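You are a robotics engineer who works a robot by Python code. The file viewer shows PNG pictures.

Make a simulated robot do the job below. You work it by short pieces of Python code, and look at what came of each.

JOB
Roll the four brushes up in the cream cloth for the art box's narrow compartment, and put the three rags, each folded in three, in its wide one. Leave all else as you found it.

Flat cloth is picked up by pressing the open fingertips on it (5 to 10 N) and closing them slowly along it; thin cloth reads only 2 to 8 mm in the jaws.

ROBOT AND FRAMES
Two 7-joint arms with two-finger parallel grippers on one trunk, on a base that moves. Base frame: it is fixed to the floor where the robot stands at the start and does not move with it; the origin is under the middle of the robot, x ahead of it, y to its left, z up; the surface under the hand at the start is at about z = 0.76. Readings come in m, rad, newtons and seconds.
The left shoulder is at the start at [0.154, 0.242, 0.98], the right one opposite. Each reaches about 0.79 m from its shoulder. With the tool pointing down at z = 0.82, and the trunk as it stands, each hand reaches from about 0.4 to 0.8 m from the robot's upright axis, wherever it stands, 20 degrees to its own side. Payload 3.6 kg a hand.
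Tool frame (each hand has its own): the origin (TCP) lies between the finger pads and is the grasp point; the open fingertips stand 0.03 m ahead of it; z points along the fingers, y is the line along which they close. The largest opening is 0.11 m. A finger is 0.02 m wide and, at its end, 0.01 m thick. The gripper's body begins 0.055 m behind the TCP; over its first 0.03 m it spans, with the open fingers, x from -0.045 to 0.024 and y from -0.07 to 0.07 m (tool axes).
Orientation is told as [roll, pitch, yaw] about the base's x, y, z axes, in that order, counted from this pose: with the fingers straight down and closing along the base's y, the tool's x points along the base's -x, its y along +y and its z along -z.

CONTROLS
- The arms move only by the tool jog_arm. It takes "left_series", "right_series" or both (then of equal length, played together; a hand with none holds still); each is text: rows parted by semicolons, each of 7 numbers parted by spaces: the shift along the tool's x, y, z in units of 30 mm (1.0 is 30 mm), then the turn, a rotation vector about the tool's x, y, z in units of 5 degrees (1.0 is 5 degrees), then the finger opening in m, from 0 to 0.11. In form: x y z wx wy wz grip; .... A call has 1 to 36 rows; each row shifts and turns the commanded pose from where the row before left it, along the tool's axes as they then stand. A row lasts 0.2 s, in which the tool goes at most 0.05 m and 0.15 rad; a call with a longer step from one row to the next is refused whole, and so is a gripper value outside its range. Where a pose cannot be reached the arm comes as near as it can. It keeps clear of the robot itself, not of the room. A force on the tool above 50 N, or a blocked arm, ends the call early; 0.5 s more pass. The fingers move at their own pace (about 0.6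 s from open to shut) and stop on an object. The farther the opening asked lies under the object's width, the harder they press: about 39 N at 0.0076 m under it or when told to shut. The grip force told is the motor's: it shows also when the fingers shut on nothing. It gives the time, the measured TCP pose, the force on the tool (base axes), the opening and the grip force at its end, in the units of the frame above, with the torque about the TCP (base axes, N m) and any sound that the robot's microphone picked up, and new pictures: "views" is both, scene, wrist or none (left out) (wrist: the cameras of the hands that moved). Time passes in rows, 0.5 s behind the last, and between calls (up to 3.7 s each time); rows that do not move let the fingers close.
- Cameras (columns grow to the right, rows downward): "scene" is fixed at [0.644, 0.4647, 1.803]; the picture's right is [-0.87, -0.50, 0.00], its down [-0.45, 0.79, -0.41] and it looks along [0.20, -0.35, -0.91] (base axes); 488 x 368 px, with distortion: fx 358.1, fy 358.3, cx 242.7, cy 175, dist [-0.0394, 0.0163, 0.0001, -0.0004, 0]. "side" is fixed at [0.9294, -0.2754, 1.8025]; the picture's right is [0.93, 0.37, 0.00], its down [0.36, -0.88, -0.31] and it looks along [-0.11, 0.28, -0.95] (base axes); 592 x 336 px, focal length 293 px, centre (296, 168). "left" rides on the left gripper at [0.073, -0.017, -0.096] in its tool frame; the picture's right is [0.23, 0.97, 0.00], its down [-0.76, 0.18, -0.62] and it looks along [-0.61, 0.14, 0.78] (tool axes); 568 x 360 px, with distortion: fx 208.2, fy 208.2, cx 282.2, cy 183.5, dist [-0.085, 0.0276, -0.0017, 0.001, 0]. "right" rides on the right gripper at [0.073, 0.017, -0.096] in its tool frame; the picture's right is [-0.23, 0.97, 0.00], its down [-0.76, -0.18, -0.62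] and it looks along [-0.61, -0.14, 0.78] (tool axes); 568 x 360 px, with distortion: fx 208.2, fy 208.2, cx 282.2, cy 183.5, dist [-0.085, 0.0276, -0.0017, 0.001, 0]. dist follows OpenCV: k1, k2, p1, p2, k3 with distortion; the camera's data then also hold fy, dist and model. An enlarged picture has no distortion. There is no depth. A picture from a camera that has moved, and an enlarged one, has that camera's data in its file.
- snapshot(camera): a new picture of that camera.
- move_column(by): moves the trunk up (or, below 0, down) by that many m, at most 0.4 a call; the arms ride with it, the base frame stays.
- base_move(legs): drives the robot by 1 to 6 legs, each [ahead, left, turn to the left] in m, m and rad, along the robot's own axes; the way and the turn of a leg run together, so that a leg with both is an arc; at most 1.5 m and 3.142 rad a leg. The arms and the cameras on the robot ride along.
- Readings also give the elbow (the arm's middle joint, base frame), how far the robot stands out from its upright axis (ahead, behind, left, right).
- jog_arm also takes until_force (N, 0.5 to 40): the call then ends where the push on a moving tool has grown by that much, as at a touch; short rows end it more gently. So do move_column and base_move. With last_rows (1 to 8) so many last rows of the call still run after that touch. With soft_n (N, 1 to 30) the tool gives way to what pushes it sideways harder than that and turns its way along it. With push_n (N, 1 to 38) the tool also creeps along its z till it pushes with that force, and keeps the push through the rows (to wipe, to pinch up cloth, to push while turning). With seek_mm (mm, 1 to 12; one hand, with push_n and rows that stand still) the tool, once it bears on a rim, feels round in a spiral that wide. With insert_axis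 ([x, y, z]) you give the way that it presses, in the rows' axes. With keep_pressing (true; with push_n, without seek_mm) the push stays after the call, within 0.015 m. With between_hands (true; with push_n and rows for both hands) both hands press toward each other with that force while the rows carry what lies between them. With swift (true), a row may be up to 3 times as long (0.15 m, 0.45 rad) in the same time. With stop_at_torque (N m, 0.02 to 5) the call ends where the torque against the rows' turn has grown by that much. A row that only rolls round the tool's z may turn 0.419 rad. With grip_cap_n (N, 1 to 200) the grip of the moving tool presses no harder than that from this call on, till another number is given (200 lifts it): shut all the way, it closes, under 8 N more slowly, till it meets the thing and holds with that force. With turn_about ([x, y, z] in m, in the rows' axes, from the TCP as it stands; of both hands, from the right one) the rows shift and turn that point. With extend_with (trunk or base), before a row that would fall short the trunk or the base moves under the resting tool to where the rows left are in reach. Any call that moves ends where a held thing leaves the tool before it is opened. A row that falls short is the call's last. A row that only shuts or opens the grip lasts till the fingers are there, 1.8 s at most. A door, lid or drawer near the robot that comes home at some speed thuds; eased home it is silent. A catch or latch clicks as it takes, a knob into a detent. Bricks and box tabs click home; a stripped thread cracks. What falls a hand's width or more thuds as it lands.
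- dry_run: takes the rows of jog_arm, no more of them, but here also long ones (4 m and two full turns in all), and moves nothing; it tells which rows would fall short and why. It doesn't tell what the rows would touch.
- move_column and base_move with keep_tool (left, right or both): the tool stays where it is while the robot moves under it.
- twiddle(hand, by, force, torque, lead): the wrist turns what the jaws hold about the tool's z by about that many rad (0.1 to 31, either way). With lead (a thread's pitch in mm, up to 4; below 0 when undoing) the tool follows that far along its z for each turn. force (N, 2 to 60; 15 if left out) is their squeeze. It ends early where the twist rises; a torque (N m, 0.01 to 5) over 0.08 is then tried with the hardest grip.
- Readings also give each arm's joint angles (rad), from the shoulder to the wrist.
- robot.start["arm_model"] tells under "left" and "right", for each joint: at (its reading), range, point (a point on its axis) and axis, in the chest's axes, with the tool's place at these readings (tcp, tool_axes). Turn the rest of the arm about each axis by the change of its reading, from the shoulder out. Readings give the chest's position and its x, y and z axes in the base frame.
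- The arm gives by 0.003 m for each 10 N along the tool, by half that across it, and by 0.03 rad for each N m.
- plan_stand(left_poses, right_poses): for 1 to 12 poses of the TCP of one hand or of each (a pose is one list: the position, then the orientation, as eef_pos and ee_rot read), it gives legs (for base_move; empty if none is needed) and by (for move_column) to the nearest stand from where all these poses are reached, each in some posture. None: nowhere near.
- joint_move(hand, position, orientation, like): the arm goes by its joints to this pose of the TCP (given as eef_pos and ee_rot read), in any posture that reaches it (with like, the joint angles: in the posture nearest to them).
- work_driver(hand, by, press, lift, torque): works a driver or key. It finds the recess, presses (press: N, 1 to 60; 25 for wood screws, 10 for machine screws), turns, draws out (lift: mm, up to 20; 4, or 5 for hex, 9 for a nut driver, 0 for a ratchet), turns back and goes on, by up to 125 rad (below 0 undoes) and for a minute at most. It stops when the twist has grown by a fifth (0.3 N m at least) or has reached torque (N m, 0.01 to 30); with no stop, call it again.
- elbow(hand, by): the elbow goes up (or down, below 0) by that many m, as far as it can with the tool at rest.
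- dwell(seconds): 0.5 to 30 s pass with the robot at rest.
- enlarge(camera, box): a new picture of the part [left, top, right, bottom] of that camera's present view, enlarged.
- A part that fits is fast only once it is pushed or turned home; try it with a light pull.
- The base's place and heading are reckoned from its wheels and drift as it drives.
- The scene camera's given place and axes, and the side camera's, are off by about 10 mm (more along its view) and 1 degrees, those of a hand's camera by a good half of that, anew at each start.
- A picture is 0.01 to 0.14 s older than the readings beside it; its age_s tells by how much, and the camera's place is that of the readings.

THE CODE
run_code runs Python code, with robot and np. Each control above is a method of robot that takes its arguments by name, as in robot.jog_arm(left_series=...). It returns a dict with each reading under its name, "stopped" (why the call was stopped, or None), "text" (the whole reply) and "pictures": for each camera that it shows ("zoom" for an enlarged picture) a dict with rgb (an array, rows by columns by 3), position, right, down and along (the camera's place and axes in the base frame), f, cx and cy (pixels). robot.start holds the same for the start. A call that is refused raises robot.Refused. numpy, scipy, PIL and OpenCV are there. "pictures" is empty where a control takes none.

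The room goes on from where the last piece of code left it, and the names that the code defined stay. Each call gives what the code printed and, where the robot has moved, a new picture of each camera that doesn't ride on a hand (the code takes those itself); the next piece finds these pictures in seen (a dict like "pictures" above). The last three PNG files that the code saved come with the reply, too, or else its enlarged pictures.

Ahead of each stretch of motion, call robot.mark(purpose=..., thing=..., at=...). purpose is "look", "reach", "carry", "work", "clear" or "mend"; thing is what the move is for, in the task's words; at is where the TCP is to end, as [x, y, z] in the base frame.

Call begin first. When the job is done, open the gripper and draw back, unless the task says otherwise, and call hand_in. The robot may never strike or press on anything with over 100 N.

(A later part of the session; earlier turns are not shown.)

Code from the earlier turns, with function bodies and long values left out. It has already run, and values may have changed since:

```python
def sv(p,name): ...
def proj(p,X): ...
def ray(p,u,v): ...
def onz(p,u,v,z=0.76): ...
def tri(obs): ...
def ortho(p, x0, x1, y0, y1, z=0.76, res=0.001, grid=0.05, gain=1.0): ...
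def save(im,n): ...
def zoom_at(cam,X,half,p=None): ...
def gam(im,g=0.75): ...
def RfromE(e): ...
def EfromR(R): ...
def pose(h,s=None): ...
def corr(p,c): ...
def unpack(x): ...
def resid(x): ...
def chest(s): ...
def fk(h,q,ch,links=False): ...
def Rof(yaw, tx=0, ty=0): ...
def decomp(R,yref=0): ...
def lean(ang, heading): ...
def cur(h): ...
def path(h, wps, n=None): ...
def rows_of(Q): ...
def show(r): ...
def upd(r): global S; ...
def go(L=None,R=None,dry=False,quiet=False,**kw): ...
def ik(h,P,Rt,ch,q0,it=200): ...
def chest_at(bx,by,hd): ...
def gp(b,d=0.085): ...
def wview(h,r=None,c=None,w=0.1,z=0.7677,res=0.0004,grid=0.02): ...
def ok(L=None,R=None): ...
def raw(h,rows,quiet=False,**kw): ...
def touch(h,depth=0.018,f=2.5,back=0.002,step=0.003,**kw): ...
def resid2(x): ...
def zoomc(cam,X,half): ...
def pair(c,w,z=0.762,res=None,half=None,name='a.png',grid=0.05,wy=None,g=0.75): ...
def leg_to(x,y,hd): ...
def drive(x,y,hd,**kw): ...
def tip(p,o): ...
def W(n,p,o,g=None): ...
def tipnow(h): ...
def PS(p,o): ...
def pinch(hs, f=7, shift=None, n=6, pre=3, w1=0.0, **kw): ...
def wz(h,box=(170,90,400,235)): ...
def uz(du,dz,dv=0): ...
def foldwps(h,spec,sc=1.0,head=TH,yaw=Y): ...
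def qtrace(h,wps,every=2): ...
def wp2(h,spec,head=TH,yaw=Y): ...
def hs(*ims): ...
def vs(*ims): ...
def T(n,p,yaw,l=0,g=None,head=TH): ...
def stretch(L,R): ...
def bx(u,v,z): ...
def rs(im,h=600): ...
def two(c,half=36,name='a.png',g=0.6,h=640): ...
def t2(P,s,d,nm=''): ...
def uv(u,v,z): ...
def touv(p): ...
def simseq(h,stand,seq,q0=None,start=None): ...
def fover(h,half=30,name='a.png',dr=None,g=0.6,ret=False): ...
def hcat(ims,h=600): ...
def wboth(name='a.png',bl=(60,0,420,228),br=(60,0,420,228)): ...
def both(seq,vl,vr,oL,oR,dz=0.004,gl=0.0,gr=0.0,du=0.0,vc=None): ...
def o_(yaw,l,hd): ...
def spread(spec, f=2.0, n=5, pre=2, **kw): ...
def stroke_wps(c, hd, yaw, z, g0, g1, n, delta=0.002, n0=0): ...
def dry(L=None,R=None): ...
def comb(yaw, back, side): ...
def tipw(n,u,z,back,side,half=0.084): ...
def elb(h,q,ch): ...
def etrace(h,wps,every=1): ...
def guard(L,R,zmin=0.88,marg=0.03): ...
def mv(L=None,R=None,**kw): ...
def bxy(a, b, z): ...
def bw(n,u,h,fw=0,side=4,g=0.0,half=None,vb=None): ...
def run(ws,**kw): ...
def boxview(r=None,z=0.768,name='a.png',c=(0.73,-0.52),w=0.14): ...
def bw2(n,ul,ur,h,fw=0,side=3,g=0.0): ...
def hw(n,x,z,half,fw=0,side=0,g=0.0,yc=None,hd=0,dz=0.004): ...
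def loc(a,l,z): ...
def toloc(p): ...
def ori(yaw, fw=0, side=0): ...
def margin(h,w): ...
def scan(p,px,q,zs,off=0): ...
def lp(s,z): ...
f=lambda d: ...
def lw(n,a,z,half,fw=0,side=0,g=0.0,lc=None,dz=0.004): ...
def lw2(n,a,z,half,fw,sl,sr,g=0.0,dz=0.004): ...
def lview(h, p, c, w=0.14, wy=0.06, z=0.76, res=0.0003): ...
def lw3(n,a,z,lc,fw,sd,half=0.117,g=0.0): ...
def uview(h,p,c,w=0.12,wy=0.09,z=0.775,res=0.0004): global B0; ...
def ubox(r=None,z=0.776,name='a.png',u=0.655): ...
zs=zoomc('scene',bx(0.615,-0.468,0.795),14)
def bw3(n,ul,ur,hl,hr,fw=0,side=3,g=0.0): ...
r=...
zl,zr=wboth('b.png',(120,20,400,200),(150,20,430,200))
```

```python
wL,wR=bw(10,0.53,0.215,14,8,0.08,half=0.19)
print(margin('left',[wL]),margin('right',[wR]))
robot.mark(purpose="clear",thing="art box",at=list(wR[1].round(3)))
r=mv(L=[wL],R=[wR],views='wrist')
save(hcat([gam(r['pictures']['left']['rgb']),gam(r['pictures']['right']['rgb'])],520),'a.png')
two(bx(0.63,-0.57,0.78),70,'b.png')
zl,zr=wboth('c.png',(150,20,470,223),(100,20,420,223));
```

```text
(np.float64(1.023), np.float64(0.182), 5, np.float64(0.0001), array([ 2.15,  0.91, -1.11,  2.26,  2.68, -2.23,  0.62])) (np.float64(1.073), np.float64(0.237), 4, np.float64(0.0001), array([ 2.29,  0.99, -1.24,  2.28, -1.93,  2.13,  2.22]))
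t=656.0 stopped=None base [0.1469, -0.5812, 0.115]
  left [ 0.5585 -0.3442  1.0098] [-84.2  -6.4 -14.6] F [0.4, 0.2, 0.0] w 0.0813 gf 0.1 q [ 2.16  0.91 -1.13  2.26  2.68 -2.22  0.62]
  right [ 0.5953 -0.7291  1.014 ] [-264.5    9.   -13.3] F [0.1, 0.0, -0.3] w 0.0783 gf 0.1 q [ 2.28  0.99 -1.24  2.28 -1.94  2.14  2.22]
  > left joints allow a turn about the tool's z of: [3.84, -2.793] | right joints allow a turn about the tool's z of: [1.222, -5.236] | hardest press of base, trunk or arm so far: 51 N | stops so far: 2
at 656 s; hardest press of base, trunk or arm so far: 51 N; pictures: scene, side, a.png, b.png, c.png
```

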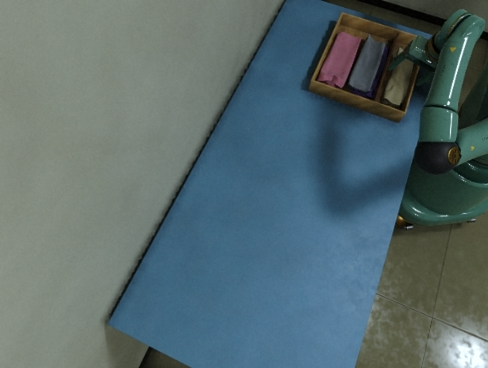

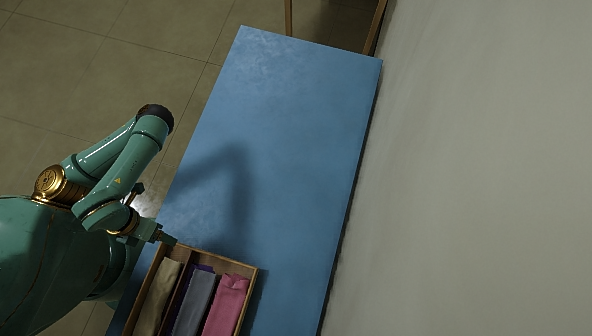

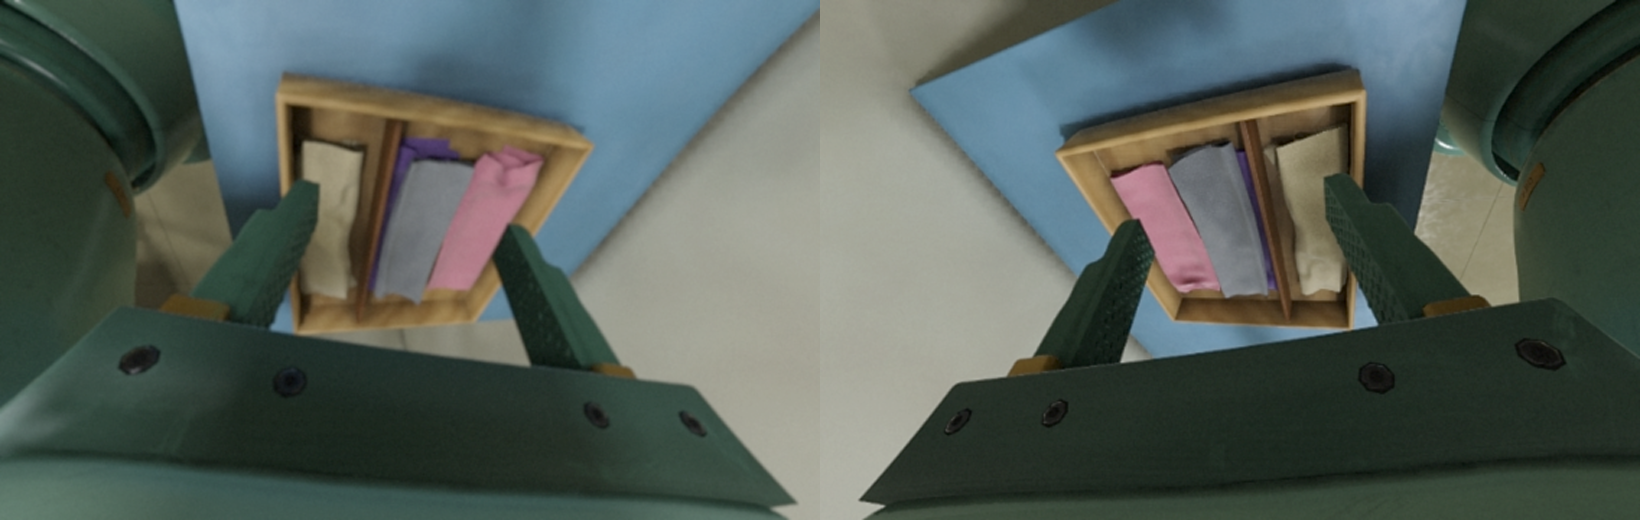

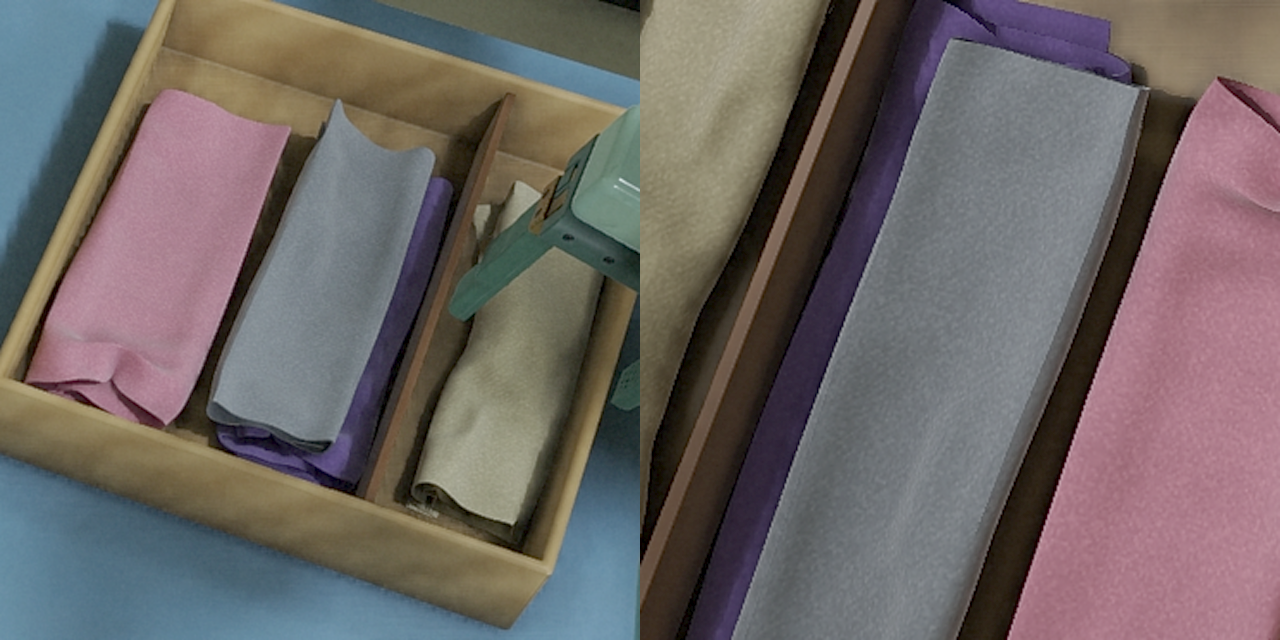

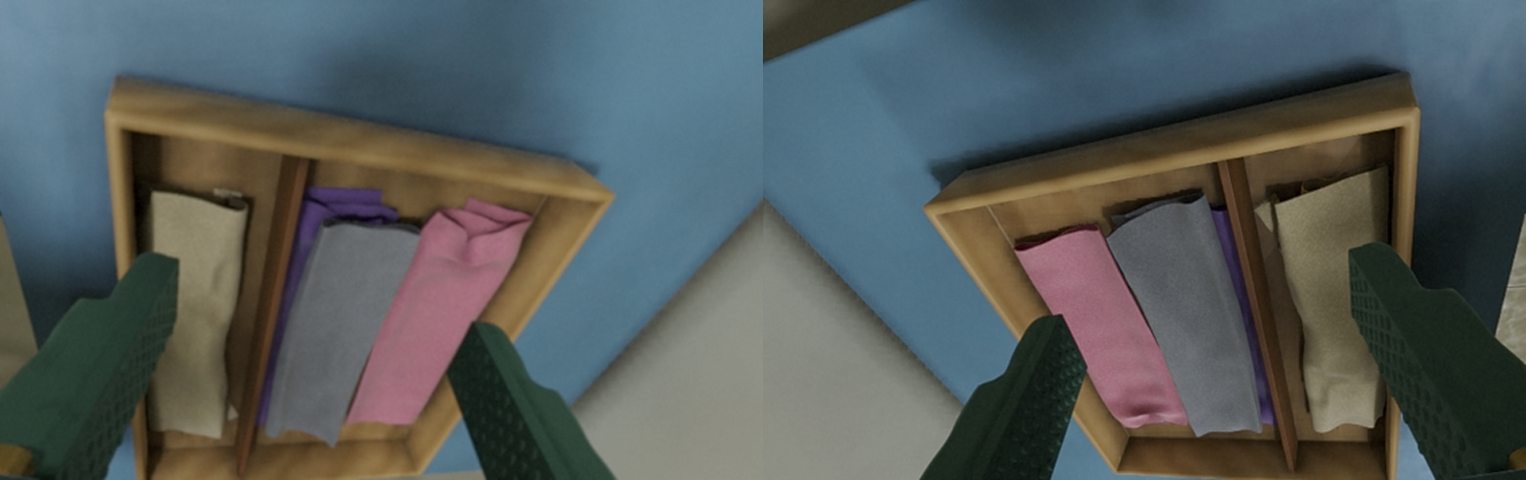

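```python
PS=two(bx(0.63,-0.57,0.78),70,'b.png')
k=568/760
X,e=tri([(PS[0],338,100),(zr,(1107-763)*k,237*k)]); print('grey far right corner',touv(X).round(3),X[2].round(3),np.round(e,4))
X,e=tri([(zl,333*k,447*k),(zr,(1107-763)*k,237*k)]); print('same, wrists',touv(X).round(3),X[2].round(3),np.round(e,4))
now=robot.snapshot(camera='scene')['pictures']['scene']['rgb']
save(hcat([robot.start['pictures']['scene']['rgb'],now],640),'a.png')
```

```text
grey far right corner [ 0.658 -0.716] 0.806 [0.0024 0.0024]
same, wrists [ 0.661 -0.716] 0.812 [0.0075 0.0075]
at 656 s; hardest press of base, trunk or arm so far: 51 N; pictures: b.png, a.png
```

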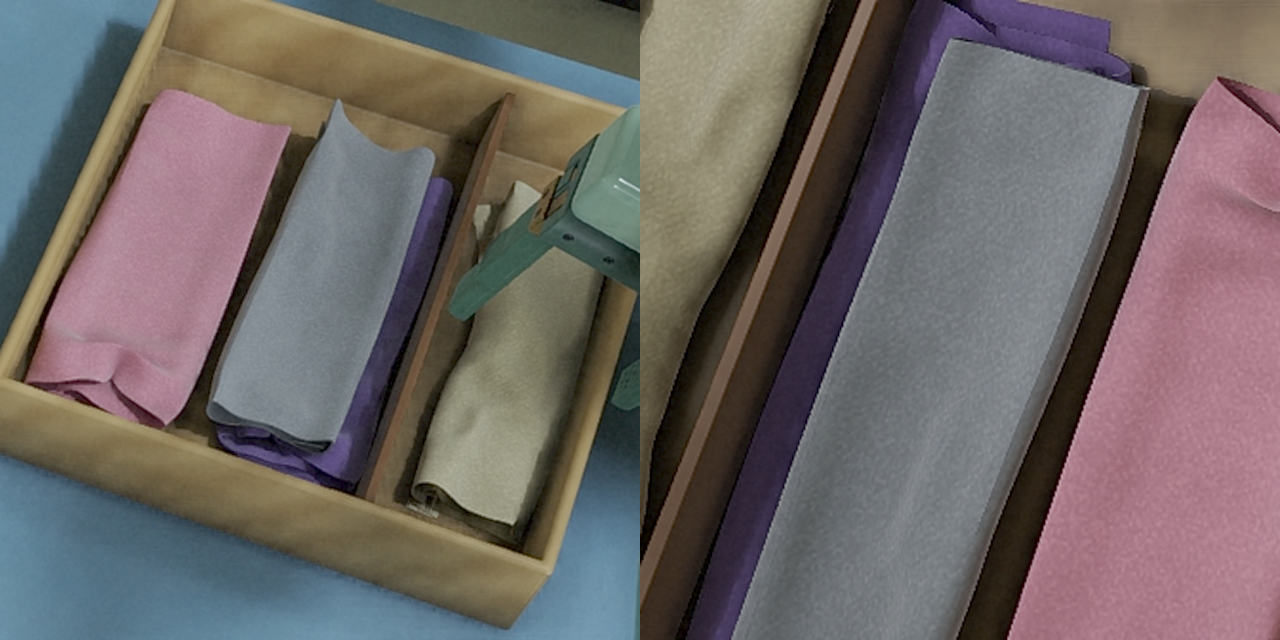

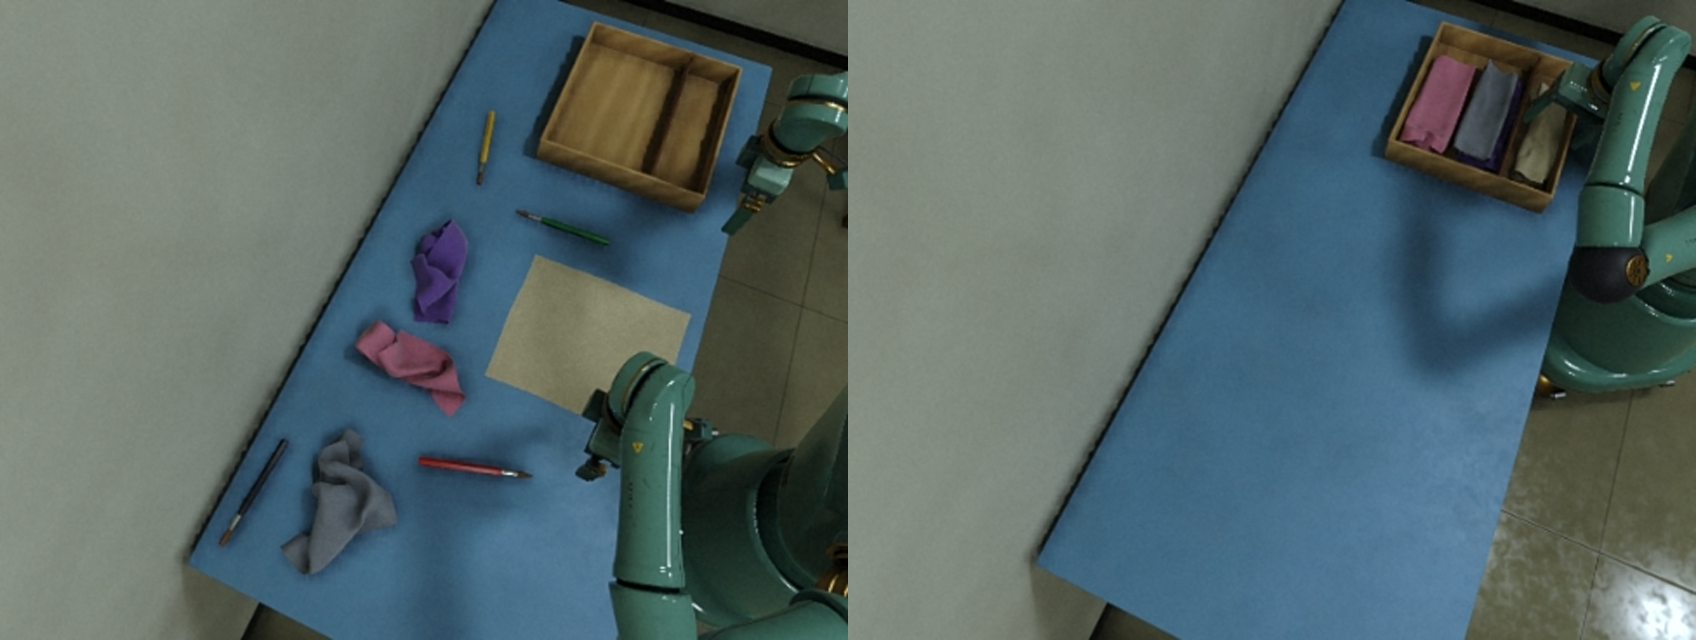

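Request:
hand_in()

```text
Handed in.
```

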